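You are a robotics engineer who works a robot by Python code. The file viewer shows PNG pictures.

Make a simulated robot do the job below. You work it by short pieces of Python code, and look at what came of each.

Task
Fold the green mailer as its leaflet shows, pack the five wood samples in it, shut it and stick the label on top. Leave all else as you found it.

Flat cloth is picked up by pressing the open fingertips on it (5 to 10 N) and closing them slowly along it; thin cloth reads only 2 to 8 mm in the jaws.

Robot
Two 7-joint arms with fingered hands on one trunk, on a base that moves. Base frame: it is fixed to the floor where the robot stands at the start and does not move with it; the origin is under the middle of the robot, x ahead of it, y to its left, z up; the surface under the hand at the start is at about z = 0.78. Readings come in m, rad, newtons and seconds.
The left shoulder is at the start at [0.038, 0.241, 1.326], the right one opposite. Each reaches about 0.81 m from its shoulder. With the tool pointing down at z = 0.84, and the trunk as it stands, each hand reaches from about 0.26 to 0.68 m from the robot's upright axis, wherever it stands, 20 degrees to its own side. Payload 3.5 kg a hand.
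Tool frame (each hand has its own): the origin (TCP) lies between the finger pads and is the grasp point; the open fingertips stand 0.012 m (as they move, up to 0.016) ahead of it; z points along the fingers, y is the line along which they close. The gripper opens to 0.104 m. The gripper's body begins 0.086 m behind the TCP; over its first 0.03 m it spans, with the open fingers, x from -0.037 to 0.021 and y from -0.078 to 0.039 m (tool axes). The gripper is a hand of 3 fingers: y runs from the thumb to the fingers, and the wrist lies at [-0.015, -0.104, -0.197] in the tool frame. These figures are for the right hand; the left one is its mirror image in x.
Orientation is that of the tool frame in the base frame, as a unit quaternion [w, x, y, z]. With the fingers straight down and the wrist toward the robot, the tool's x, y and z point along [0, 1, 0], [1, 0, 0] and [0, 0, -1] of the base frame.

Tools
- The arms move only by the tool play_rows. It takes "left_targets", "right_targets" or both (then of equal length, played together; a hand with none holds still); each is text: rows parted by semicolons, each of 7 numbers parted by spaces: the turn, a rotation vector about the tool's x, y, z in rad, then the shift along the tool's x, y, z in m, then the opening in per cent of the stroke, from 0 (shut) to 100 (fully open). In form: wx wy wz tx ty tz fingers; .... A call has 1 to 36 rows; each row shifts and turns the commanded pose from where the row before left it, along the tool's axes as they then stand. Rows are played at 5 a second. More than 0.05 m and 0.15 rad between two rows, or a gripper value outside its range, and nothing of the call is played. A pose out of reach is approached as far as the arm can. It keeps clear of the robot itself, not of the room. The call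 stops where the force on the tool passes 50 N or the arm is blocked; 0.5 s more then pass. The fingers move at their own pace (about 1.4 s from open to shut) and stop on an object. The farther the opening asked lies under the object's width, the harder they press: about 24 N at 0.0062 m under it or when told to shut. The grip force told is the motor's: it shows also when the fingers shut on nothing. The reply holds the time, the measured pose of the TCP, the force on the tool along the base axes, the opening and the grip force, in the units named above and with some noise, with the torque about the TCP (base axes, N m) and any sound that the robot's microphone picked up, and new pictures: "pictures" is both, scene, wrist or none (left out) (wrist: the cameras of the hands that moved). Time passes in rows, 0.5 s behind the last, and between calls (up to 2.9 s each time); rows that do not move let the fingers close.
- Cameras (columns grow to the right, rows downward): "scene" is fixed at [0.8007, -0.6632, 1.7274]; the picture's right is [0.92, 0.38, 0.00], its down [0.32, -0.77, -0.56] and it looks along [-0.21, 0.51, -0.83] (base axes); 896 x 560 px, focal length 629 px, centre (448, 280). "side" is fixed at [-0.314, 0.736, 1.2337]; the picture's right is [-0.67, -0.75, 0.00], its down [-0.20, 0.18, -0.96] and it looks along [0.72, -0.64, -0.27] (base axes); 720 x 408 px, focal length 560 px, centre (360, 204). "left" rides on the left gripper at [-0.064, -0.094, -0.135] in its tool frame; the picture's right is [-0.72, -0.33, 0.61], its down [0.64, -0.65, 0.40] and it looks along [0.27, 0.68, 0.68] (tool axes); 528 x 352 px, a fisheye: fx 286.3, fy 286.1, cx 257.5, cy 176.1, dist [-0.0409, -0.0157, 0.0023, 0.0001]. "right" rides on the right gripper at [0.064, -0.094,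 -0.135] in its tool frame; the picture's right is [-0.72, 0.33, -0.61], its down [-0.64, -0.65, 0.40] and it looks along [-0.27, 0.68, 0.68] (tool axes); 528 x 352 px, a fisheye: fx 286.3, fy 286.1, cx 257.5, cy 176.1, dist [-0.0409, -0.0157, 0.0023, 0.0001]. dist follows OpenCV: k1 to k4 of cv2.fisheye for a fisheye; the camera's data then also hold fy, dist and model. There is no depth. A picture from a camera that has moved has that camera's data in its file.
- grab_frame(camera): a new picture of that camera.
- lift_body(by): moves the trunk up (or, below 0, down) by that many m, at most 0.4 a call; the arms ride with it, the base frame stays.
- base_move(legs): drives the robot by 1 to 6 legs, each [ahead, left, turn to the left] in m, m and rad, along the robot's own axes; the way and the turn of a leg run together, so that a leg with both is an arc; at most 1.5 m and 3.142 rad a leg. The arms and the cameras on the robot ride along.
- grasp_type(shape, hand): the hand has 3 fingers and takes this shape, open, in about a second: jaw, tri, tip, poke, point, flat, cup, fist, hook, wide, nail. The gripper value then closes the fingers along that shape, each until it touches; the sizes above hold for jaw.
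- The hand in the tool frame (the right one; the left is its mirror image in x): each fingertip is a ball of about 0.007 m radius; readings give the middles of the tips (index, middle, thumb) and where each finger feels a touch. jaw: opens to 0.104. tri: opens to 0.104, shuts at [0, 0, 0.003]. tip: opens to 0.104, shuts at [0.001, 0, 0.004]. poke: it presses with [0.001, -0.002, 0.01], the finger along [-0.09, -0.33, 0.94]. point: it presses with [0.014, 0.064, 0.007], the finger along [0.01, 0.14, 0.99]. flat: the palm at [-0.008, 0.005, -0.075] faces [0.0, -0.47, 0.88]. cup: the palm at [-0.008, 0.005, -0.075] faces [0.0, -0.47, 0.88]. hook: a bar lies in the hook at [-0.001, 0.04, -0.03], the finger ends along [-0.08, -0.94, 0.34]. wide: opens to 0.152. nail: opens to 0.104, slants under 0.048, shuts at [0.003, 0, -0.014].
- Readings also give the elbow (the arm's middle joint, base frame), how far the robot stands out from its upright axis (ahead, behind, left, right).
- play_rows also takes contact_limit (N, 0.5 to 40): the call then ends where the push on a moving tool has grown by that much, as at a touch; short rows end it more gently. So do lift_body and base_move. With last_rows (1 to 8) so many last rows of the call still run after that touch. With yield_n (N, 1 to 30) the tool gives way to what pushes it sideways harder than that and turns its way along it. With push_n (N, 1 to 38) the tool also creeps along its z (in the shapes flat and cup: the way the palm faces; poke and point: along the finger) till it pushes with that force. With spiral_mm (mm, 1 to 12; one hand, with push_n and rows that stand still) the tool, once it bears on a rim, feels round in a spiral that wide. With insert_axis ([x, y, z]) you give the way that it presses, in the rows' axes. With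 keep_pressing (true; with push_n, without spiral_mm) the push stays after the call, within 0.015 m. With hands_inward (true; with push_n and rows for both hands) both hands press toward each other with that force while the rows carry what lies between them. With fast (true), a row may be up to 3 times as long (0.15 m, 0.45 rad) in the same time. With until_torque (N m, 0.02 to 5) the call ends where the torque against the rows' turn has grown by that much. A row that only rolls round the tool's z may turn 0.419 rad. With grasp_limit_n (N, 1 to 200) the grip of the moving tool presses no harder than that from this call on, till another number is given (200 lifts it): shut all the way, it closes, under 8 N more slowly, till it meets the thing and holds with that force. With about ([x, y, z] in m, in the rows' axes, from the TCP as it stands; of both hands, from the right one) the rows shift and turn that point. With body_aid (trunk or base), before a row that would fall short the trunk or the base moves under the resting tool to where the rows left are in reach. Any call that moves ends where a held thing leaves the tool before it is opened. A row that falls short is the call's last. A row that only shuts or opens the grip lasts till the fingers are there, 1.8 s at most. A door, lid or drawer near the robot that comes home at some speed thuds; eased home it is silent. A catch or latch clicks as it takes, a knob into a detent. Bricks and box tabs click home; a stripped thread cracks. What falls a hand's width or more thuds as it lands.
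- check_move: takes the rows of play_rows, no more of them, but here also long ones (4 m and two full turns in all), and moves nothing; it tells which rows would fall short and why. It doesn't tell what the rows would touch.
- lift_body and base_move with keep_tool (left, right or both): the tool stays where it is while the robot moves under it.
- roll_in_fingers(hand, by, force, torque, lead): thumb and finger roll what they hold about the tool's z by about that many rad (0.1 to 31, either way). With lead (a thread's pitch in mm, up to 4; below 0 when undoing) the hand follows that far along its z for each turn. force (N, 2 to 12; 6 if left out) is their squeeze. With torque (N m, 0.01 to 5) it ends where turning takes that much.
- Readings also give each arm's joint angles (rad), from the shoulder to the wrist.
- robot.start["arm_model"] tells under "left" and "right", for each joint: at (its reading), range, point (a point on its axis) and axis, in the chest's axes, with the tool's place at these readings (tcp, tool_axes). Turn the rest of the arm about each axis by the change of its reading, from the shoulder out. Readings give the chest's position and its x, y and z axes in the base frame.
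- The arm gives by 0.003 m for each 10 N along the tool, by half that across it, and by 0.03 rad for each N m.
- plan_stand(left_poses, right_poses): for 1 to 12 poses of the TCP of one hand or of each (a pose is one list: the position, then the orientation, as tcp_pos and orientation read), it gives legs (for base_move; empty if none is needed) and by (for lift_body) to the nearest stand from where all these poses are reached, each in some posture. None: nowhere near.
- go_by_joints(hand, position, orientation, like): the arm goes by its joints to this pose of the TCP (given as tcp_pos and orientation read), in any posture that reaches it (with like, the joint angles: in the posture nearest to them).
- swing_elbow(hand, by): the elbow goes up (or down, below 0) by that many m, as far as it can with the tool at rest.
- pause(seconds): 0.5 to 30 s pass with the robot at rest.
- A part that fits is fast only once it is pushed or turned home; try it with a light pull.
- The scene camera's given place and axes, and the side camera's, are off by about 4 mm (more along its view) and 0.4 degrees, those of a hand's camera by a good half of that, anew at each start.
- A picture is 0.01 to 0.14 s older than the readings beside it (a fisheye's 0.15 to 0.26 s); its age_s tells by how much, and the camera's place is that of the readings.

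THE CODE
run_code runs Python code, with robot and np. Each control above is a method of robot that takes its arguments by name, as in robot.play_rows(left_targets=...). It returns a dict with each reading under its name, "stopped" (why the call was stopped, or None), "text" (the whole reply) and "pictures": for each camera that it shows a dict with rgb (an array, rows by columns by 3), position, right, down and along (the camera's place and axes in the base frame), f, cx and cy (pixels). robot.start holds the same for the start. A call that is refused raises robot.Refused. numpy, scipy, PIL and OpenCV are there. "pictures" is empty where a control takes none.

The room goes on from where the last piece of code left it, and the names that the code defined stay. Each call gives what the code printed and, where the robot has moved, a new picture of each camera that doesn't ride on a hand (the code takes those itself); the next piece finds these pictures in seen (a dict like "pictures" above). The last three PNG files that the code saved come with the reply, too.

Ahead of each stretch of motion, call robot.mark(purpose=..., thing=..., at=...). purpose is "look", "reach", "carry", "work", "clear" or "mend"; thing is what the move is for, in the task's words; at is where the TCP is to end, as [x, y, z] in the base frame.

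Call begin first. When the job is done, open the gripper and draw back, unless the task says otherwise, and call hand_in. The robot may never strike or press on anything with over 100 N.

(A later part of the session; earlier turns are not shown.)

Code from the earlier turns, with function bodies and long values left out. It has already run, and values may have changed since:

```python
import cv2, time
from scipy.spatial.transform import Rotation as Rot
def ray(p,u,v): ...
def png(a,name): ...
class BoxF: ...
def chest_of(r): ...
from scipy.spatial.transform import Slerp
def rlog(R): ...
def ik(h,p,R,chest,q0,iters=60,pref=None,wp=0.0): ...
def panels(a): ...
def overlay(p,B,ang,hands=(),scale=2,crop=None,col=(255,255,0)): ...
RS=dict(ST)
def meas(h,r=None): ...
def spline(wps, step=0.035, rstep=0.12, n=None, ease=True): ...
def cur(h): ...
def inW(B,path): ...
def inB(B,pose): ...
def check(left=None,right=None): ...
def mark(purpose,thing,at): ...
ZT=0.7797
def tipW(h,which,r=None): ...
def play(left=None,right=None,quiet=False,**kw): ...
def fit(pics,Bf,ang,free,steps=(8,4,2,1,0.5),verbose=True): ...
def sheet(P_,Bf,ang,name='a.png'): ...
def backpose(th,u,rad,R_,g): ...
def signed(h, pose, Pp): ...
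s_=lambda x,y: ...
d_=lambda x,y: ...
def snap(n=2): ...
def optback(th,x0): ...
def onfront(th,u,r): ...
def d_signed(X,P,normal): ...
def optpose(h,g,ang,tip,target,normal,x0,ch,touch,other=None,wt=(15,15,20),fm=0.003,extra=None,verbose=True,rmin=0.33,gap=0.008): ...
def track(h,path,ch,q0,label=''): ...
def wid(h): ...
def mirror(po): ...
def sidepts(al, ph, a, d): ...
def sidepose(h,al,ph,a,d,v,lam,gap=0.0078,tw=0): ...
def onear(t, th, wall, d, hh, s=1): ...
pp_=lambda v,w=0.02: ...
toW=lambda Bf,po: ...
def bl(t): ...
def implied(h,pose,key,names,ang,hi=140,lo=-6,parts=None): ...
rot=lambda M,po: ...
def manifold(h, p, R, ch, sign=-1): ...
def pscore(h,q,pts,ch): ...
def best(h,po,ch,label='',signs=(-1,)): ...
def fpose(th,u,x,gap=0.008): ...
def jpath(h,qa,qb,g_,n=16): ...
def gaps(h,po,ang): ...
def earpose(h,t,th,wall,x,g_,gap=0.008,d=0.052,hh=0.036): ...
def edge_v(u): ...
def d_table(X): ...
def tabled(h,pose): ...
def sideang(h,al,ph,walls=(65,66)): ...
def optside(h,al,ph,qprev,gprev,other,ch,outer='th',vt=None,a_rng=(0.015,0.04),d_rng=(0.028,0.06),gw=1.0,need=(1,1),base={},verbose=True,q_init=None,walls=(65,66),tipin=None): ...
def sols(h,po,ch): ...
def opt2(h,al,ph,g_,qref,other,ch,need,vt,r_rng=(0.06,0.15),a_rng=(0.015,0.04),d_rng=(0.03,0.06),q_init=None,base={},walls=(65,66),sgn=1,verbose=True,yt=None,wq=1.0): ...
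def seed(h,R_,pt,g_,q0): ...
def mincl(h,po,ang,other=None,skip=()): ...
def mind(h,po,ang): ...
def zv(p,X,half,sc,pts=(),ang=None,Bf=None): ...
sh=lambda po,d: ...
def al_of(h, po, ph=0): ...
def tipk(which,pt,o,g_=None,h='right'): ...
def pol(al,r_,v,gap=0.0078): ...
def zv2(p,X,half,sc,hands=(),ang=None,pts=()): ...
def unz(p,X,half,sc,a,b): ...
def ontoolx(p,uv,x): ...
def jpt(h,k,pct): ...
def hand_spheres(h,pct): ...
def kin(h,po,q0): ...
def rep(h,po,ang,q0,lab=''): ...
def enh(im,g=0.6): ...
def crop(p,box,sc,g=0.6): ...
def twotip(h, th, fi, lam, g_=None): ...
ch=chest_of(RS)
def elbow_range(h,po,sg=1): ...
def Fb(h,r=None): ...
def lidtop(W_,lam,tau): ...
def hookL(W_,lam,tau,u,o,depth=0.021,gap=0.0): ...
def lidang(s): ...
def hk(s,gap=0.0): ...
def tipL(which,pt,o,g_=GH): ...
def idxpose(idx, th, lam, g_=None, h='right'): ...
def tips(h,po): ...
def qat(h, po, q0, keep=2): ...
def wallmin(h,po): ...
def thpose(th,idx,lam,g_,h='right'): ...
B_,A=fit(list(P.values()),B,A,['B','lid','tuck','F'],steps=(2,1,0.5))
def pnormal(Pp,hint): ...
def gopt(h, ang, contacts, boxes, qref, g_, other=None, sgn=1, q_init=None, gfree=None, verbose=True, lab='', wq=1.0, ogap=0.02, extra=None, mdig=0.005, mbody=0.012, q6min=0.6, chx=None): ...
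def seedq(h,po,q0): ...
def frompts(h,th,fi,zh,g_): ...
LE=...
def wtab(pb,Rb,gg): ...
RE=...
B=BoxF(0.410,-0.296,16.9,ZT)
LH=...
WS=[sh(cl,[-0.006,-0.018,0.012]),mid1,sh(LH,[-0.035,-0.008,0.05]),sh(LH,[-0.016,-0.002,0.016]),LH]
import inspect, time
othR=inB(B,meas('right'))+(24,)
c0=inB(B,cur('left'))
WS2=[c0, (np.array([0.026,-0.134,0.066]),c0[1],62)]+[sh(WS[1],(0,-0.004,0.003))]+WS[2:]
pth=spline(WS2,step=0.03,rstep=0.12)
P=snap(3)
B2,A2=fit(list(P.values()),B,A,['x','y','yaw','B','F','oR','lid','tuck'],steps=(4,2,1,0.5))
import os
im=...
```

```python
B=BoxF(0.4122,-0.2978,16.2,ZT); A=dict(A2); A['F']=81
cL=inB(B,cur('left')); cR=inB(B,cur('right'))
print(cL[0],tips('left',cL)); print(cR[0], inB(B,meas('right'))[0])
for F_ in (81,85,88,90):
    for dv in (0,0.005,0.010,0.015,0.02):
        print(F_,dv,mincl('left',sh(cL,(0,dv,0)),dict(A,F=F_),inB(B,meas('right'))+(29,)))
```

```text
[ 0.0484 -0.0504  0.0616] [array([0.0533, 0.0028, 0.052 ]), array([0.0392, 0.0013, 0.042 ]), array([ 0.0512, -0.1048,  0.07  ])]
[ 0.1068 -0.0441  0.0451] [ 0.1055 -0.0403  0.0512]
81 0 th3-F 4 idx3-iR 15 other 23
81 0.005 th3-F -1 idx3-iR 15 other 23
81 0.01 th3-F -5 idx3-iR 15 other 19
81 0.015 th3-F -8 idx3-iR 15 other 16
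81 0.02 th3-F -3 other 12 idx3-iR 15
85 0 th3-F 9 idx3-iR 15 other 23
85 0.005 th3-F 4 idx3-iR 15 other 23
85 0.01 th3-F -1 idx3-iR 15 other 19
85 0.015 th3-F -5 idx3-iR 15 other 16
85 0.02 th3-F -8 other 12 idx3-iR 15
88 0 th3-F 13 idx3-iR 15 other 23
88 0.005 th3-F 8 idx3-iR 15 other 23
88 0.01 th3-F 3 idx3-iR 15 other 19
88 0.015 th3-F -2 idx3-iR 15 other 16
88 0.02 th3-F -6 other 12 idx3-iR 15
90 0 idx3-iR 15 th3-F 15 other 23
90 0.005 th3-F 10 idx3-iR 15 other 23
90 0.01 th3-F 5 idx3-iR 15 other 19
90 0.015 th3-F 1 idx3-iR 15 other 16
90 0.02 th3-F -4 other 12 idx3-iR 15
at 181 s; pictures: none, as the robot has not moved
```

```python
pl=[sh(cL,(0.002*s,0.0145*s,-0.002*s)) for s in (0.1,0.2,0.3,0.5,0.7,0.88,1.0,1.0)]
pr=[(cR[0]+np.array([0.001,0.003,0.005])*s,cR[1],g) for s,g in ((0.4,26),(0.8,28),(1,29),(1,29),(1,29),(1,29),(1,29),(1,29))]
mark('mend','front wall of the mailer',B.W(pl[-1][0]))
r=play(left=inW(B,pl),right=inW(B,pr))
print(Fb('left'),Fb('right'))
P=snap(3)
def look2(P,Bf,Af,name='b.png',s=0.8):
    im=np.concatenate([np.concatenate([cv2.resize(enh(P[k]['rgb']),None,fx=2,fy=2,interpolation=cv2.INTER_CUBIC),enh(overlay(P[k],Bf,Af,[],2))],1) for k in ('left','right')],0)
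    png(cv2.resize(im,None,fx=s,fy=s,interpolation=cv2.INTER_AREA),name)
B2,A2=fit(list(P.values()),B,dict(A,F=86),['x','y','yaw','B','F','oR','lid','tuck'],steps=(4,2,1,0.5))
look2(P,B2,A2)
for h in ('left','right'): print(h,[B.B(tipW(h,k)).round(4) for k in ('idx','mid','th')])
```

```text
t 182.7 stopped: None
  left p [ 0.3915 -0.3566  0.839 ] dcmd mm [-0.2 -0.4 -0.3] drot [ 0.001  0.001 -0.005] F [-2.3, -0.6, 2.1] T [-0.01, 0.08, 0.0] w 0.097 0.1
     q [0.703, -0.03, -1.066, 1.538, 0.133, -1.306, 1.566] elbow [0.1368, -0.0453, 0.9721] wall 0.81
  right p [ 0.4035 -0.4111  0.8289] dcmd mm [ 0.7  1.7 -0.9] drot [ 0.001 -0.003  0.002] F [0.4, 1.8, 2.0] T [-0.02, -0.01, 0.0] w 0.0443 0.1
     q [0.745, 0.953, -1.03, 1.672, -1.281, 0.709, 1.597] elbow [0.1558, -0.7231, 1.0662] wall 0.14
  * left_touch : [None, None, [-0.0013, -0.0449, -0.0089]]
     rel [None, None, array([  0.2,  11.1, -11.6])]
  * right_touch : [[0.0062, 0.0287, 0.0076], [-0.0113, 0.0252, 0.0082], None]
     rel [array([ 1.8, -4.3,  3.5]), array([ 1.2, -5.3,  4.4]), None]
[-0.1 -2.4  2.1] [-1.6  0.9  2. ]
fit [ 0.4191 -0.2981] 16.8 shift mm 2.25 6.5 {'B': 79.5, 'wR': 6, 'F': 88, 'eFR': 92, 'eBR': 91, 'oR': 91, 'iR': 135, 'lid': 2.5, 'tuck': -2.5} cost 4325
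left [array([0.0562, 0.0182, 0.0482]), array([0.0417, 0.0165, 0.0397]), array([ 0.0549, -0.0914,  0.0685])]
right [array([ 0.0729, -0.0386,  0.0511]), array([ 0.0786, -0.0235,  0.0567]), array([ 0.1312, -0.0407,  0.0424])]
at 183 s; pictures: scene, side, b.png
```

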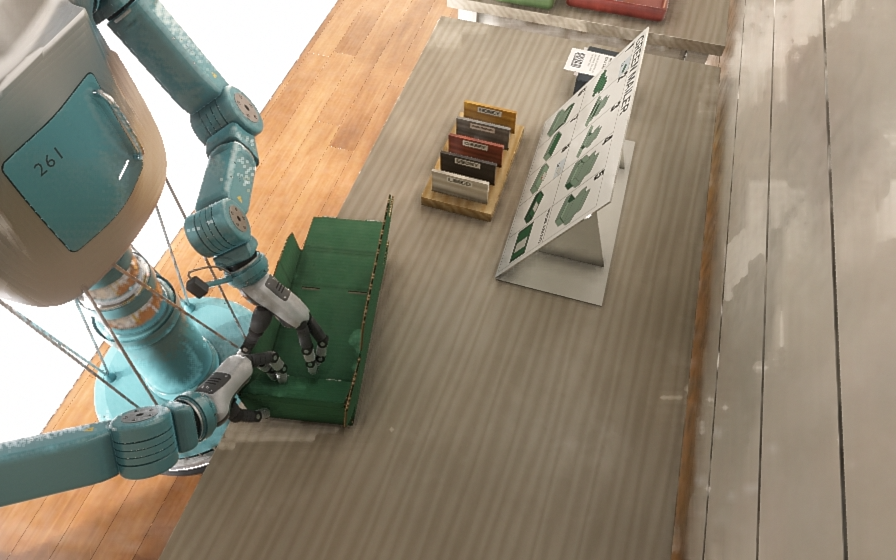

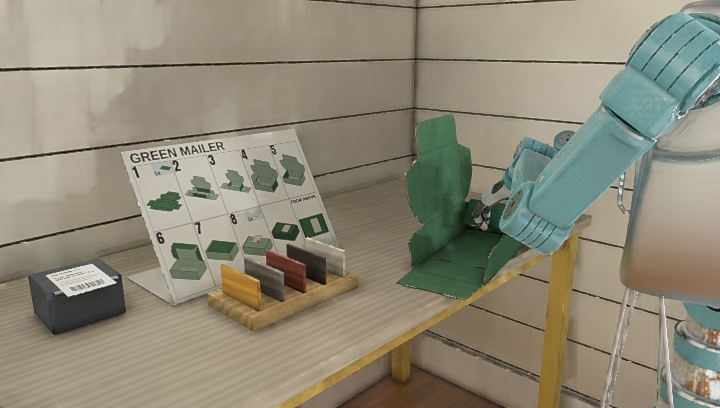

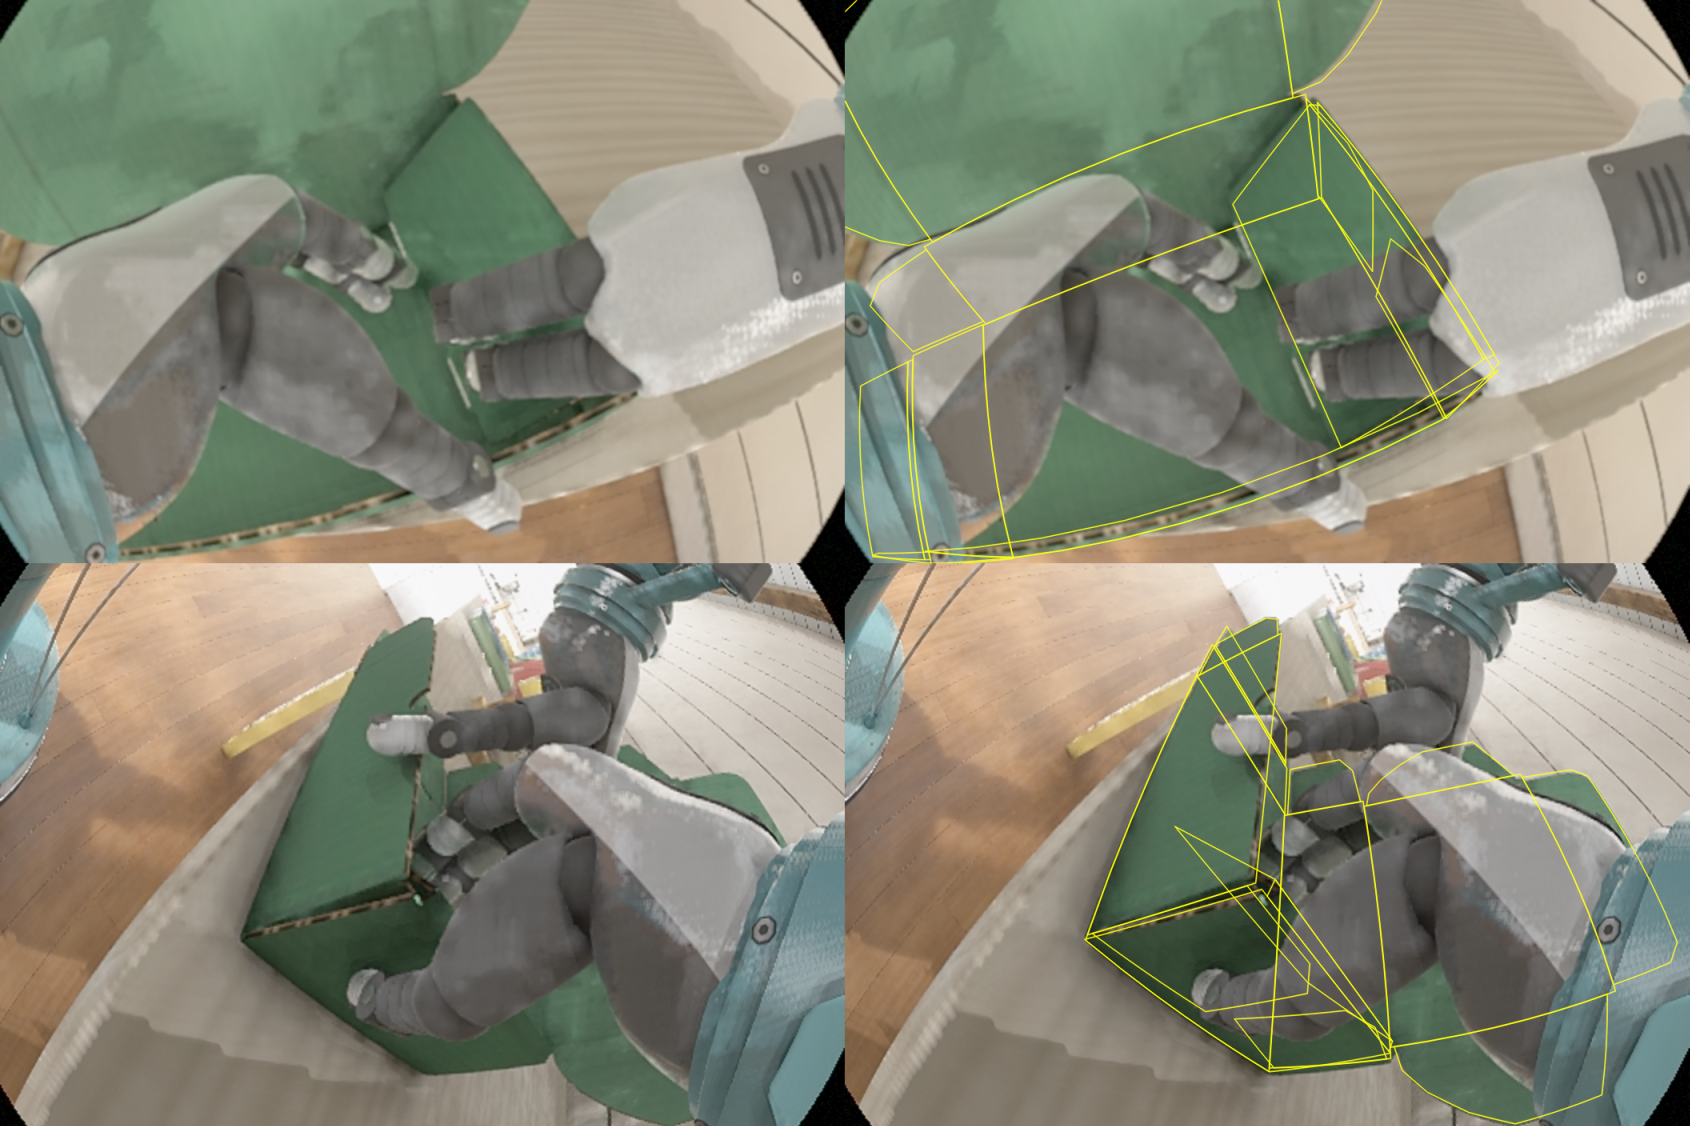

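```python
def shB(Bf,du,dv=0,dd=0):
    o=Bf.W([du,dv,0]); return BoxF(o[0],o[1],Bf.deg+dd,ZT)
def onplane(p,u,v,ax,val,Bf=None):
    Bf=Bf or B; d=ray(p,u,v); d=d[-1] if isinstance(d,tuple) else d
    o=Bf.B(np.array(p['position'])); d=Bf.R.T@d; return o+d*(val-o[ax])/d[ax]
B=shB(B2,-0.003,-0.001); A=dict(A2)
for nm,px,vv in [('back corner',(387,186),0.074),('top back',(468,100),0.076),('tab2 a',(447,360),-0.030),('tab2 b',(471,406),-0.054),('tab1 a',(390,225),0.054)]:
    print(nm,onplane(P['left'],px[0]/1.6-.2,px[1]/1.6-.2,1,vv).round(4))
print(panels(A)['iR'].round(4))
cL=inB(B,cur('left')); cR=inB(B,cur('right'))
print(tips('left',cL),tips('right',cR))
for d in [(0,0,0),(0.008,0,-0.002),(0.012,0,-0.003),(0.016,0,-0.004),(0.016,0.003,-0.004)]:
    print(d,mincl('left',sh(cL,d),A,cR))
print(mincl('right',cR,A,cL))
```

```text
back corner [0.0694 0.074  0.0428]
top back [0.1203 0.076  0.0835]
tab2 a [ 0.0622 -0.03    0.0362]
tab2 b [ 0.0636 -0.054   0.0378]
tab1 a [0.0632 0.054  0.0341]
[[ 0.1156 -0.076   0.0805]
 [ 0.0646 -0.074   0.0276]
 [ 0.0646  0.074   0.0276]
 [ 0.1156  0.076   0.0805]]
[array([0.0562, 0.0113, 0.05  ]), array([0.042 , 0.0099, 0.04  ]), array([ 0.0529, -0.0963,  0.068 ])] [array([ 0.0786, -0.0484,  0.0511]), array([ 0.0815, -0.0324,  0.0564]), array([ 0.1371, -0.05  ,  0.0407])]
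(0, 0, 0) th3-F 4 idx3-iR 11 other 16
(0.008, 0, -0.002) th3-F 3 idx3-iR 4 other 10
(0.012, 0, -0.003) idx3-iR 0 th3-F 3 other 8
(0.016, 0, -0.004) idx3-iR -3 th3-F 3 other 5
(0.016, 0.003, -0.004) idx3-iR -3 th3-F -0 other 3
idx3-iR -2 th3-oR 7 idx2-F 7
at 183 s; pictures: none, as the robot has not moved
```

```python
A.update(iR=129,F=87)
print('cur z',cR[1][:,2].round(2),'y',cR[1][:,1].round(2),'angle to RE',np.degrees(np.linalg.norm(rlog(RE[1]@cR[1].T))))
L1=sh(cL,(0.0125,0.0,0.0005))
print(mincl('right',RE,dict(A,B=88,oR=90),LE), mincl('right',sh(RE,(0,0.025,0)),A,L1), mincl('right',sh(RE,(0.03,0.025,0)),A,L1))
def slerpR(R0,R1,s): return Slerp([0,1],Rot.from_matrix([R0,R1]))(s).as_matrix()
W1=(cR[0]+np.array([0.012,0.0,0.022]),cR[1],31)
W2=(cR[0]+np.array([0.040,0.005,0.055]),slerpR(cR[1],RE[1],0.15),38)
W3=(np.array([0.185,0.025,0.105]),slerpR(cR[1],RE[1],0.6),60)
W4=sh(RE,(0.04,0.024,0.004))
W5=sh(RE,(0.006,0.026,0))
pth=spline([cR,W1,W2,W3,W4,W5],step=0.03,rstep=0.12)
for po in pth: print(po[0].round(3),round(po[2]),mincl('right',po,A,L1),'wallmin',np.round(wallmin('right',po),2))
q=track('right',inW(B,pth),ch,RS['right_joint angles'])
check(right=inW(B,pth))
```

```text
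cur z [-0.15  0.38 -0.91] y [-0.97  0.13  0.22] angle to RE 97.34868548599651
idx2-wR -3 th3-oR 0 th3-eBR 4 idx2-wR -1 th3-oR 1 th3-eBR 4 idx2-wR 21 wrist-table 22 th3-oR 31
[ 0.116 -0.048  0.066] 30 idx3-iR 1 other 14 idx2-F 16 wallmin 0.12
[ 0.125 -0.048  0.079] 32 idx3-iR 7 mid3-bR 12 mid3-eFR 18 wallmin 0.12
[ 0.134 -0.046  0.092] 34 idx3-iR 14 idx3-bR 14 idx3-oR 20 wallmin 0.11
[ 0.143 -0.044  0.103] 36 idx3-bR 21 idx3-iR 21 idx3-oR 26 wallmin 0.11
[ 0.151 -0.041  0.105] 39 idx3-bR 26 idx3-iR 26 idx3-oR 29 wallmin 0.11
[ 0.158 -0.036  0.105] 42 idx3-bR 30 idx3-iR 30 idx3-oR 32 wallmin 0.11
[ 0.165 -0.027  0.105] 45 idx3-bR 35 idx3-iR 35 idx3-oR 37 wallmin 0.12
[ 0.172 -0.016  0.105] 49 idx3-bR 42 idx3-iR 42 idx3-oR 43 wallmin 0.13
[ 0.178 -0.003  0.105] 52 idx3-bR 50 idx3-oR 50 idx3-iR 50 wallmin 0.14
[0.183 0.011 0.105] 56 mid3-wR 38 idx3-oR 57 idx3-bR 57 wallmin 0.15
[0.185 0.023 0.105] 59 mid3-wR 22 mid3-lid 56 th3-table 59 wallmin 0.16
[0.185 0.034 0.105] 62 mid3-wR 8 idx3-lid 52 th3-table 58 wallmin 0.17
[0.185 0.045 0.103] 65 mid3-wR -3 idx3-lid 50 th3-table 56 wallmin 0.18
[0.185 0.056 0.101] 68 idx3-wR -8 idx3-lid 53 th3-table 54 wallmin 0.2
[0.186 0.065 0.099] 70 idx3-wR 2 wrist-table 52 th3-oR 53 wallmin 0.21
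[0.186 0.072 0.097] 72 idx3-wR 12 wrist-table 42 th3-oR 49 wallmin 0.22
[0.186 0.076 0.095] 74 idx3-wR 21 wrist-table 33 th3-oR 45 wallmin 0.23
[0.186 0.079 0.093] 76 wrist-table 26 idx2-wR 27 th3-oR 41 wallmin 0.23
[0.174 0.08  0.091] 76 idx2-wR 19 wrist-table 24 th3-oR 29 wallmin 0.23
[0.152 0.081 0.089] 76 idx2-wR 4 th3-oR 7 th3-eBR 10 wallmin 0.22
 err 0.000 margin 0.48 wall 0.14 body 0.14 elbow z 0.97 q [ 0.62  0.27  0.02  0.7  -1.01  1.09  2.04]
every row is in reach
right fingertips at the last pose, as now bent (base frame): [[0.565, -0.411, 0.889], [0.571, -0.417, 0.874], [0.519, -0.416, 0.854]]
at 183 s; pictures: scene, side
```

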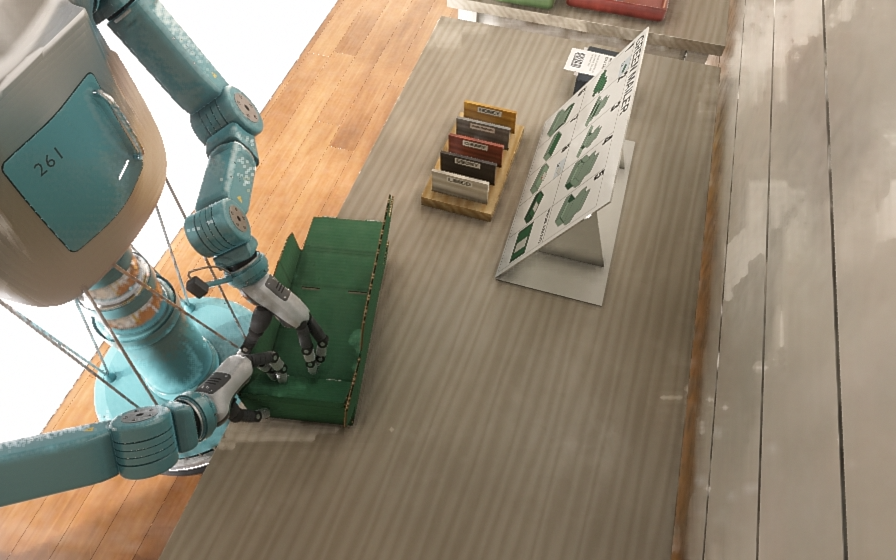

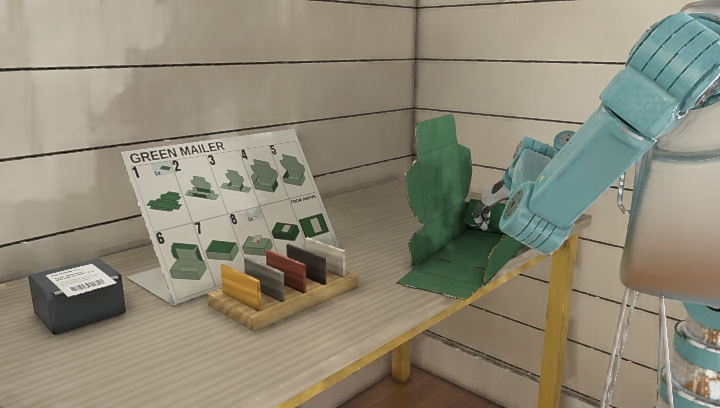

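```python
W2=(cR[0]+np.array([0.045,0.008,0.052]),slerpR(cR[1],RE[1],0.17),38)
W3=(np.array([0.208,0.030,0.102]),slerpR(cR[1],RE[1],0.62),60)
W4=(RE[0]+np.array([0.05,0.024,0.004]),slerpR(cR[1],RE[1],0.95),76)
W5=sh(RE,(0.007,0.027,0))
pth=spline([cR,W1,W2,W3,W4,W5],step=0.03,rstep=0.125)
for po in pth: print(po[0].round(3),round(po[2]),mincl('right',po,A,L1),'wallmin',np.round(wallmin('right',po),2))
q=track('right',inW(B,pth),ch,RS['right_joint angles'])
pl=[sh(cL,np.array([0.0125,0,0.0005])*s) for s in (0.35,0.7,0.9,1)]
pr=[cR,cR]+pth
check(left=inW(B,pl),right=inW(B,pr))
```

```text
[ 0.116 -0.048  0.066] 30 idx3-iR 1 other 14 idx2-F 16 wallmin 0.12
[ 0.125 -0.048  0.078] 32 idx3-iR 6 mid3-bR 12 mid3-eFR 17 wallmin 0.12
[ 0.134 -0.046  0.089] 34 idx3-iR 11 idx3-bR 11 idx3-oR 17 wallmin 0.11
[ 0.145 -0.043  0.099] 36 idx3-bR 17 idx3-iR 17 idx3-oR 22 wallmin 0.11
[ 0.155 -0.039  0.102] 38 idx3-bR 23 idx3-iR 23 idx3-oR 26 wallmin 0.11
[ 0.165 -0.033  0.102] 42 idx3-bR 29 idx3-iR 29 idx3-oR 30 wallmin 0.12
[ 0.176 -0.024  0.102] 45 idx3-bR 38 idx3-oR 38 idx3-iR 38 wallmin 0.12
[ 0.188 -0.012  0.102] 48 idx3-oR 48 idx3-bR 48 idx3-iR 49 wallmin 0.13
[0.198 0.002 0.102] 52 mid3-wR 49 idx3-oR 59 idx3-bR 59 wallmin 0.14
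[0.205 0.016 0.102] 56 mid3-wR 34 th3-table 58 idx3-oR 69 wallmin 0.16
[0.208 0.029 0.102] 60 mid3-wR 22 th3-table 56 idx3-lid 73 wallmin 0.18
[0.208 0.041 0.101] 63 idx3-wR 15 th3-table 54 idx3-lid 70 wallmin 0.19
[0.206 0.053 0.1  ] 66 idx3-wR 7 th3-table 52 idx3-lid 70 wallmin 0.21
[0.204 0.064 0.098] 69 idx3-wR 13 th3-table 51 idx3-lid 74 wallmin 0.24
Traceback (most recent call last):
  File "code150", line 7, in <module>
    for po in pth: print(po[0].round(3),round(po[2]),mincl('right',po,A,L1),'wallmin',np.round(wallmin('right',po),2))
                                                                                               ~~~~~~~^^^^^^^^^^^^
  File "code120", line 4, in wallmin
    m=manifold(h,*toW(B,po)[:2],ch,1); return round(min(wall_d(p[3]) for q,p in m),3)
                                                    ~~~^^^^^^^^^^^^^^^^^^^^^^^^^^^
ValueError: min() iterable argument is empty
at 183 s; pictures: none, as the robot has not moved
```

```python
from scipy.optimize import minimize
qR0=np.array(RS['right_joint angles'])
def mkpath(x,n=None):
    W3=(np.array([0.195,0.030,0.095])+x[0:3]*0.01,rv_(x[3:6]*0.1)@slerpR(cR[1],RE[1],0.62),np.clip(60+x[6]*10,40,100))
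    W4=(RE[0]+np.array([0.035,0.020,0.0])+x[7:10]*0.01,rv_(x[10:13]*0.1)@slerpR(cR[1],RE[1],0.95),np.clip(80+x[13]*10,60,100))
    return spline([cR,W1,W2,W3,W4,W5],step=0.03,rstep=0.125,n=n)
rv_=lambda w:Rot.from_rotvec(w).as_matrix()
def evalp(pth,verbose=False):
    q=qR0.copy(); c=0; out=[]
    for i,po in enumerate(pth):
        if i<5: 
            q,e,pts=ik('right',*toW(B,po)[:2],ch,q,10); continue
        q,e,pts=ik('right',*toW(B,po)[:2],ch,q,15); d=mind('right',po,A)
        tgt=0.016 if i<len(pth)-2 else 0.005
        c+=(max(0,tgt-d)*300)**2+(max(0,0.68-q[3])*10)**2+(e*300)**2; out.append((round(d*1e3),round(q[3],2)))
    if verbose: print(out)
    return c
t0=time.time()
f=lambda x:evalp(mkpath(x,22))+0.03*np.sum(x**2)
so=minimize(f,np.zeros(14),method='Powell',options=dict(maxfev=260,xtol=0.05))
print(so.fun,so.x.round(2),time.time()-t0)
pth=mkpath(so.x); evalp(pth,True); print(len(pth))
```

```text
1.7169273317783855 [ 0.53 -0.   -0.07 -7.37  0.37 -1.2  -0.   -0.24 -0.16  0.02 -0.77 -0.07 -0.14 -0.  ] 128.6971137523651
[(24, np.float64(1.51)), (27, np.float64(1.46)), (31, np.float64(1.4)), (34, np.float64(1.34)), (37, np.float64(1.27)), (41, np.float64(1.19)), (31, np.float64(1.11)), (26, np.float64(1.03)), (25, np.float64(0.96)), (21, np.float64(0.88)), (19, np.float64(0.84)), (16, np.float64(0.85)), (16, np.float64(0.84)), (18, np.float64(0.83)), (19, np.float64(0.8)), (19, np.float64(0.77)), (19, np.float64(0.74)), (16, np.float64(0.69)), (5, np.float64(0.68))]
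24
at 183 s; pictures: none, as the robot has not moved
```

```python
def wm(po):
    try: return wallmin('right',po)
    except Exception: return None
for po in pth: print(po[0].round(3),round(po[2]),'z',po[1][:,2].round(2),'y',po[1][:,1].round(2),mincl('right',po,A,L1),'wm',wm(po))
q=track('right',inW(B,pth),ch,RS['right_joint angles'])
pl=[sh(cL,np.array([0.0125,0,0.0005])*s) for s in (0.35,0.7,0.9,1)]
pr=[cR,cR]+pth
check(left=inW(B,pl),right=inW(B,pr))
```

```text
[ 0.116 -0.048  0.066] 30 z [-0.15  0.38 -0.91] y [-0.97  0.13  0.22] idx3-iR 1 other 14 idx2-F 16 wm 0.123
[ 0.125 -0.047  0.078] 32 z [-0.18  0.37 -0.91] y [-0.96  0.15  0.25] idx3-iR 6 mid3-bR 12 mid3-eFR 17 wm 0.118
[ 0.135 -0.046  0.089] 34 z [-0.22  0.35 -0.91] y [-0.93  0.19  0.3 ] idx3-iR 10 idx3-bR 11 idx3-oR 17 wm 0.114
[ 0.145 -0.043  0.098] 36 z [-0.27  0.33 -0.9 ] y [-0.9   0.23  0.36] idx3-bR 16 idx3-iR 16 idx3-oR 21 wm 0.112
[ 0.153 -0.04   0.102] 38 z [-0.32  0.32 -0.89] y [-0.87  0.28  0.42] idx3-bR 22 idx3-iR 22 idx3-oR 25 wm 0.113
[ 0.159 -0.036  0.102] 40 z [-0.35  0.27 -0.9 ] y [-0.83  0.35  0.43] idx3-bR 24 idx3-iR 24 idx3-oR 26 wm 0.115
[ 0.165 -0.032  0.102] 41 z [-0.37  0.22 -0.9 ] y [-0.79  0.43  0.43] idx3-bR 27 idx3-iR 27 idx3-oR 28 wm 0.117
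[ 0.171 -0.027  0.101] 43 z [-0.4   0.17 -0.9 ] y [-0.74  0.52  0.43] idx3-bR 31 idx3-oR 31 idx3-iR 31 wm 0.121
[ 0.177 -0.021  0.101] 45 z [-0.44  0.12 -0.89] y [-0.69  0.6   0.42] idx3-oR 34 idx3-bR 34 idx3-iR 35 wm 0.125
[ 0.183 -0.014  0.1  ] 48 z [-0.48  0.07 -0.88] y [-0.62  0.68  0.39] idx3-oR 37 idx3-bR 37 idx3-iR 39 wm 0.13
[ 0.188 -0.006  0.099] 50 z [-0.52  0.02 -0.85] y [-0.55  0.75  0.35] idx3-oR 41 idx3-bR 41 mid1-wR 42 wm 0.137
[0.193 0.001 0.098] 52 z [-0.57 -0.02 -0.82] y [-0.48  0.82  0.31] mid1-wR 31 idx3-oR 45 idx3-bR 45 wm 0.144
[0.196 0.009 0.097] 54 z [-0.61 -0.06 -0.79] y [-0.4   0.88  0.25] mid1-wR 26 idx3-oR 48 idx3-bR 48 wm 0.152
[0.199 0.017 0.096] 57 z [-0.66 -0.09 -0.75] y [-0.33  0.93  0.18] mid2-wR 25 idx3-oR 51 idx3-bR 51 wm 0.161
[0.2   0.025 0.095] 59 z [-0.7  -0.11 -0.7 ] y [-0.26  0.96  0.11] idx2-wR 21 idx3-oR 54 idx3-bR 54 wm 0.17
[0.2   0.033 0.094] 61 z [-0.75 -0.08 -0.66] y [-0.19  0.98  0.1 ] idx3-wR 19 idx3-oR 56 idx3-bR 57 wm 0.174
[0.199 0.04  0.093] 65 z [-0.78  0.01 -0.62] y [-0.13  0.97  0.19] idx3-wR 16 idx3-oR 61 idx3-B 62 wm 0.173
[0.197 0.047 0.092] 68 z [-0.81  0.1  -0.58] y [-0.07  0.96  0.27] idx3-wR 16 idx3-lid 64 idx3-B 65 wm 0.174
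[0.194 0.053 0.091] 71 z [-0.83  0.18 -0.54] y [-0.02  0.94  0.34] idx3-wR 18 th3-table 63 th3-oR 63 wm 0.178
[0.19 0.06 0.09] 74 z [-0.84  0.25 -0.49] y [0.04 0.92 0.4 ] idx2-wR 19 th3-oR 57 th3-table 58 wm 0.184
[0.185 0.065 0.09 ] 77 z [-0.84  0.31 -0.44] y [0.09 0.89 0.45] idx2-wR 19 th3-oR 50 th3-eBR 53 wm 0.192
[0.18  0.071 0.089] 79 z [-0.85  0.37 -0.39] y [0.14 0.85 0.5 ] idx2-wR 19 th3-oR 42 th3-eBR 45 wm 0.201
[0.172 0.076 0.089] 79 z [-0.85  0.4  -0.34] y [0.18 0.83 0.53] idx2-wR 16 th3-oR 30 th3-eBR 33 wm 0.213
[0.153 0.082 0.089] 76 z [-0.86  0.43 -0.28] y [0.22 0.81 0.54] idx2-wR 5 th3-oR 8 th3-eBR 11 wm 0.225
 err 0.000 margin 0.43 wall 0.14 body 0.13 elbow z 0.97 q [ 0.64  0.2   0.23  0.68 -1.24  1.16  2.07]
every row is in reach
left fingertips at the last pose, as now bent (base frame): [[0.448, -0.358, 0.828], [0.442, -0.345, 0.82], [0.344, -0.387, 0.848]]
right fingertips at the last pose, as now bent (base frame): [[0.566, -0.412, 0.889], [0.572, -0.418, 0.874], [0.52, -0.417, 0.854]]
at 183 s; pictures: scene, side
```

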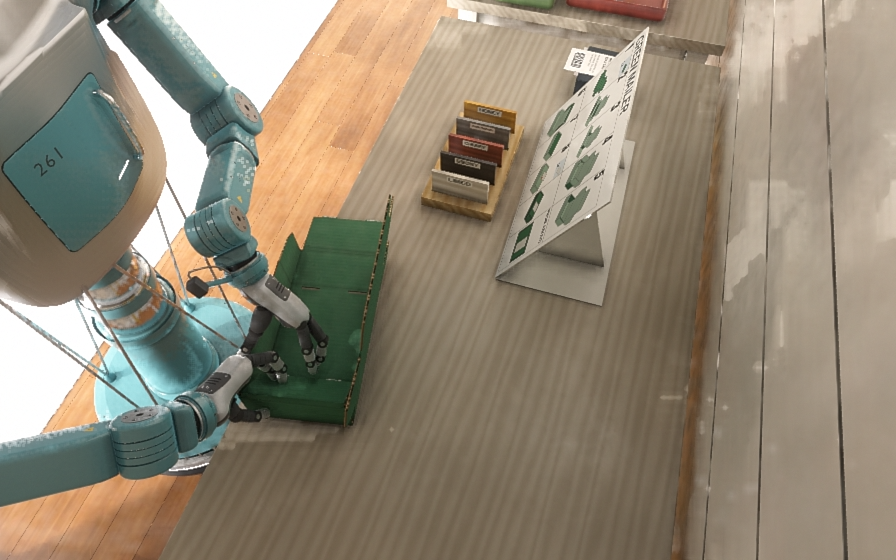

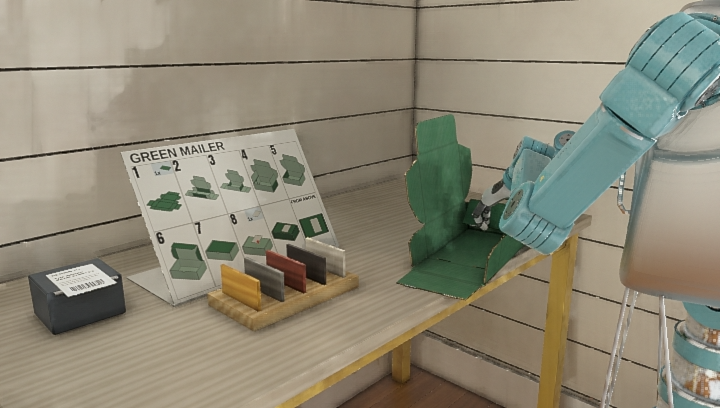

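```python
PTH=pth
mark('mend','right inner wall of the mailer',B.W(W5[0]))
r=play(left=inW(B,pl),right=inW(B,[cR,cR]+PTH[:11]))
print(Fb('left'),Fb('right'))
P=snap(3)
B2,A2=fit(list(P.values()),B,A,['x','y','yaw','B','F','oR','lid','tuck','wR'],steps=(4,2,1,0.5))
look2(P,B2,A2)
for h in ('left','right'): print(h,[B.B(tipW(h,k)).round(4) for k in ('idx','mid','th')])
```

```text
t 186.8 stopped: None
  left p [ 0.3955 -0.3686  0.8381] dcmd mm [ 0.2 -0.4 -1.7] drot [ 0.004  0.002 -0.004] F [-0.5, 0.6, -0.2] T [-0.01, -0.04, 0.03] w 0.0948 0.0
     q [0.794, -0.031, -1.169, 1.484, 0.188, -1.278, 1.669] elbow [0.1559, -0.0421, 0.9884] wall 0.82
  right p [ 0.4657 -0.4774  0.8786] dcmd mm [ 0.2  0.5 -0.1] drot [ 0.003 -0.001 -0.003] F [-0.4, 0.0, -0.5] T [-0.02, 0.01, -0.01] w 0.0756 0.0
     q [0.878, 0.915, -0.965, 1.204, -0.836, 0.965, 2.059] elbow [0.1787, -0.7143, 1.0783] wall 0.14
  * left_touch : [[-0.0062, 0.0563, 0.01], None, None]
     rel [array([-0.2,  0.9,  6.1]), None, None]
[-0.7 -0.3 -0.2] [-0.1 -0.4 -0.5]
fit [ 0.4288 -0.301 ] 18.0 shift mm 8.5 9.5 {'B': 82.0, 'wR': 1.0, 'F': 82.5, 'eFR': 92, 'eBR': 91, 'oR': 91, 'iR': 129, 'lid': -1.0, 'tuck': -1.0} cost 3366
left [array([0.0697, 0.0125, 0.0473]), array([0.0551, 0.0109, 0.0389]), array([ 0.0656, -0.0979,  0.0672])]
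right [array([0.1571, 0.0237, 0.1133]), array([0.1685, 0.0353, 0.1066]), array([ 0.2107, -0.0406,  0.0805])]
at 187 s; pictures: scene, side, b.png
```

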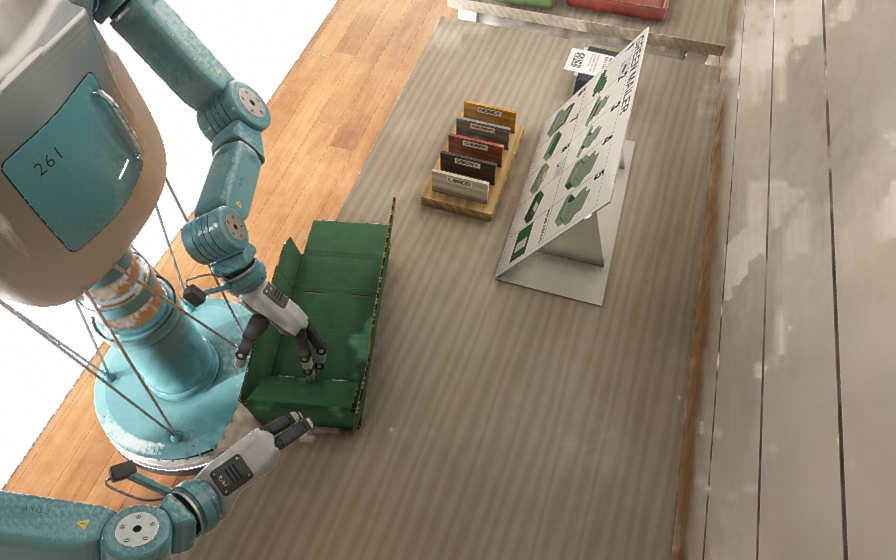

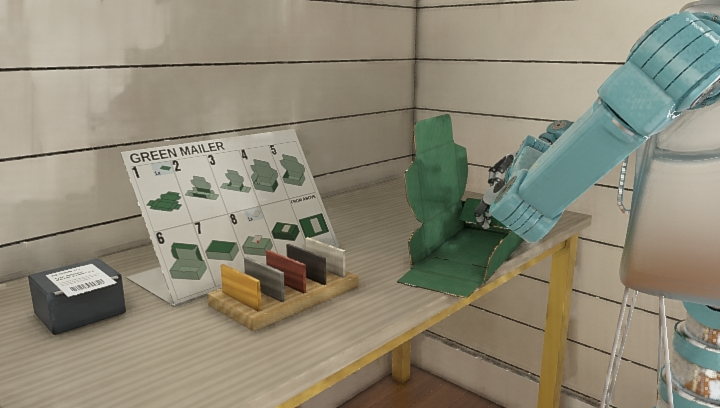

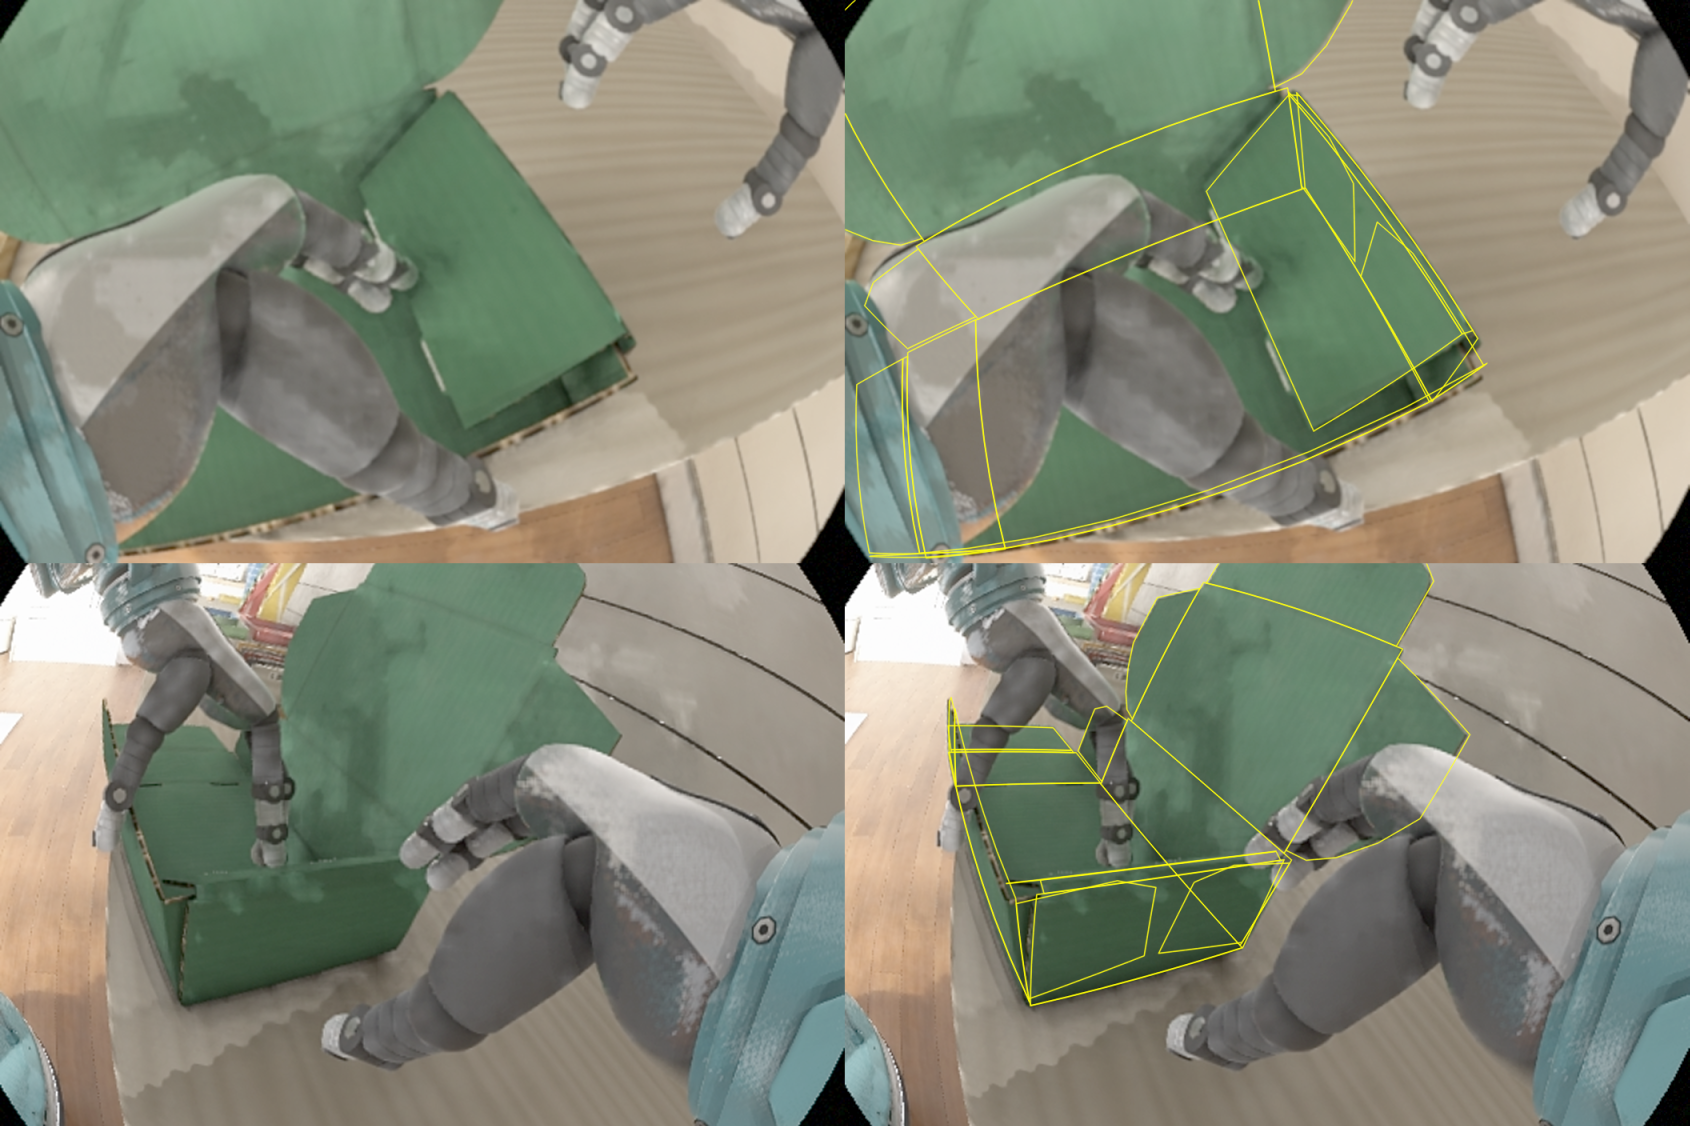

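```python
Bold=B; B=shB(B2,-0.002,0); A=dict(A2); A['F']=81
ch=chest_of(RS)
cL=inB(B,cur('left')); cR=inB(B,cur('right'))
print(tips('left',cL),mincl('left',cL,A))
rest=[cR]+[(po[0]+(cR[0]-PTH[10][0])*max(0,1-(i+1)/5),po[1],po[2]) for i,po in enumerate(PTH[11:])]
rest=spline([rest[0],rest[3],rest[5],rest[8],rest[11],rest[-1]],step=0.025,rstep=0.125)
q=np.array(RS['right_joint angles'])
for po in rest:
    q,e,pts=ik('right',*toW(B,po)[:2],ch,q,30)
    print(po[0].round(3),round(po[2]),mincl('right',po,A,cL),'q4 %.2f e %.4f'%(q[3],e))
check(right=inW(B,rest))
```

```text
[array([0.0622, 0.0005, 0.0505]), array([ 0.048 , -0.0006,  0.0405]), array([ 0.0567, -0.107 ,  0.0685])] idx3-iR 1 th3-F 6 mid3-floor 29
[ 0.185 -0.014  0.098] 51 idx3-oR 39 idx3-bR 39 idx3-iR 42 q4 1.15 e 0.0000
[ 0.188 -0.008  0.098] 52 mid1-wR 42 idx3-oR 42 idx3-bR 42 q4 1.09 e 0.0000
[ 0.192 -0.001  0.097] 54 mid1-wR 34 idx3-oR 45 idx3-bR 45 q4 1.01 e 0.0001
[0.195 0.009 0.096] 56 mid2-wR 28 idx3-oR 48 idx3-bR 48 q4 0.91 e 0.0001
[0.198 0.02  0.095] 58 idx2-wR 25 idx3-oR 52 idx3-bR 52 q4 0.79 e 0.0001
[0.2   0.033 0.094] 61 idx3-wR 20 idx3-oR 56 idx3-bR 57 q4 0.65 e 0.0000
[0.199 0.042 0.093] 65 idx3-wR 16 idx3-oR 62 idx3-B 62 q4 0.66 e 0.0001
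[0.195 0.049 0.092] 69 idx3-wR 16 idx3-lid 65 th3-table 66 q4 0.66 e 0.0002
[0.192 0.057 0.091] 73 idx3-wR 17 th3-oR 60 th3-table 60 q4 0.63 e 0.0001
[0.187 0.065 0.09 ] 76 idx2-wR 18 th3-oR 52 th3-eBR 55 q4 0.59 e 0.0001
[0.18  0.071 0.089] 79 idx2-wR 17 th3-oR 42 th3-eBR 45 q4 0.54 e 0.0001
[0.169 0.077 0.089] 77 idx2-wR 11 th3-oR 27 th3-eBR 30 q4 0.49 e 0.0001
[0.153 0.082 0.089] 76 idx2-wR 3 th3-oR 8 th3-eBR 11 q4 0.48 e 0.0002
every row is in reach
right fingertips at the last pose, as now bent (base frame): [[0.589, -0.412, 0.897], [0.598, -0.417, 0.883], [0.517, -0.418, 0.843]]
at 187 s; pictures: scene, side
```

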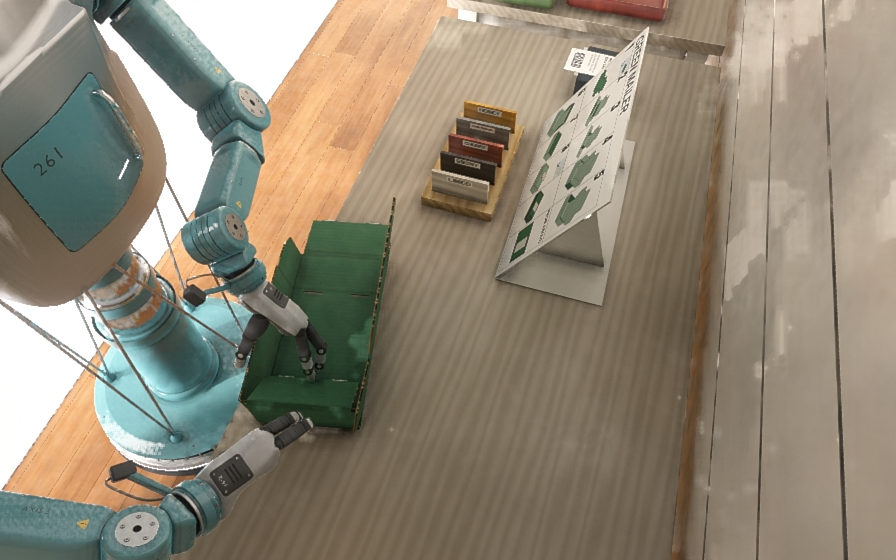

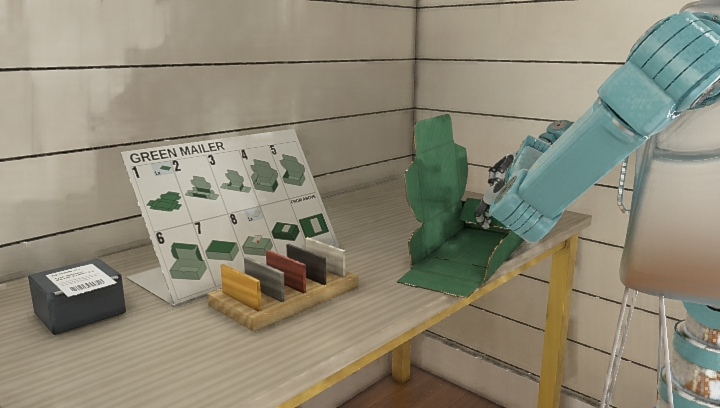

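```python
pull=[sh(RE,(0.007-0.005*s,0.027-0.031*s,0)) for s in (0.15,0.4,0.65,0.88,1.0)]
pr=rest+pull
pl=[cL]*len(rest)+[sh(cL,(0.002*s,0.013*s,-0.001*s)) for s in (0.15,0.4,0.65,0.88,1.0)]
mark('mend','back wall of the mailer',B.W(pull[-1][0]))
r=play(left=inW(B,pl),right=inW(B,pr))
print(Fb('left'),Fb('right'))
P=snap(3)
B2,A2=fit(list(P.values()),B,dict(A,B=87,F=87,lid=2,wR=8),['x','y','yaw','B','F','oR','lid','tuck','wR'],steps=(4,2,1,0.5))
look2(P,B2,A2)
for h in ('left','right'): print(h,[B2.B(tipW(h,k)).round(4) for k in ('idx','mid','th')])
```

```text
t 191.0 stopped: None
  left p [ 0.4055 -0.3657  0.839 ] dcmd mm [-2.8  0.4  0.2] drot [ 0.002  0.001 -0.004] F [-1.1, -0.4, 1.9] T [-0.02, 0.01, 0.04] w 0.0963 0.1
     q [0.862, -0.017, -1.22, 1.442, 0.251, -1.237, 1.709] elbow [0.1688, -0.0381, 0.9991] wall 0.82
  right p [ 0.523  -0.4249  0.8683] dcmd mm [ 0.7 -1.2 -0.5] drot [ 0.001 -0.003  0.004] F [1.3, -1.3, 0.8] T [-0.04, -0.01, 0.05] w 0.1188 11.9
     q [0.618, 0.511, -0.564, 0.796, -0.346, 0.948, 1.868] elbow [0.1697, -0.6242, 0.9903] wall 0.24
  * left_touch : [[-0.0076, 0.0577, 0.0091], None, [-0.0008, -0.0479, -0.0079]]
     rel [array([-1.7,  0.5,  6.3]), None, array([ 0. ,  9.4, -9.7])]
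  * right_touch : [[0.0134, 0.0608, -0.0209], None, [0.0032, -0.0715, 0.0047]]
     rel [array([  7.4,  -6.9, -16.6]), None, array([ 4.8, -7.7,  6.7])]
[ 0.  -1.2  1.9] [1.6 0.8 0.8]
fit [ 0.4344 -0.2965] 19.6 shift mm -0.5 6.75 {'B': 88.5, 'wR': 9.5, 'F': 83, 'eFR': 92, 'eBR': 91, 'oR': 87, 'iR': 129, 'lid': 2.2, 'tuck': -3.0} cost 3661
left [array([0.0636, 0.0055, 0.0487]), array([0.0496, 0.0027, 0.0397]), array([ 0.0554, -0.1069,  0.0692])]
right [array([0.1679, 0.0904, 0.1314]), array([0.1703, 0.0972, 0.1145]), array([ 0.1376, -0.0111,  0.0532])]
at 191 s; pictures: scene, side, b.png
```

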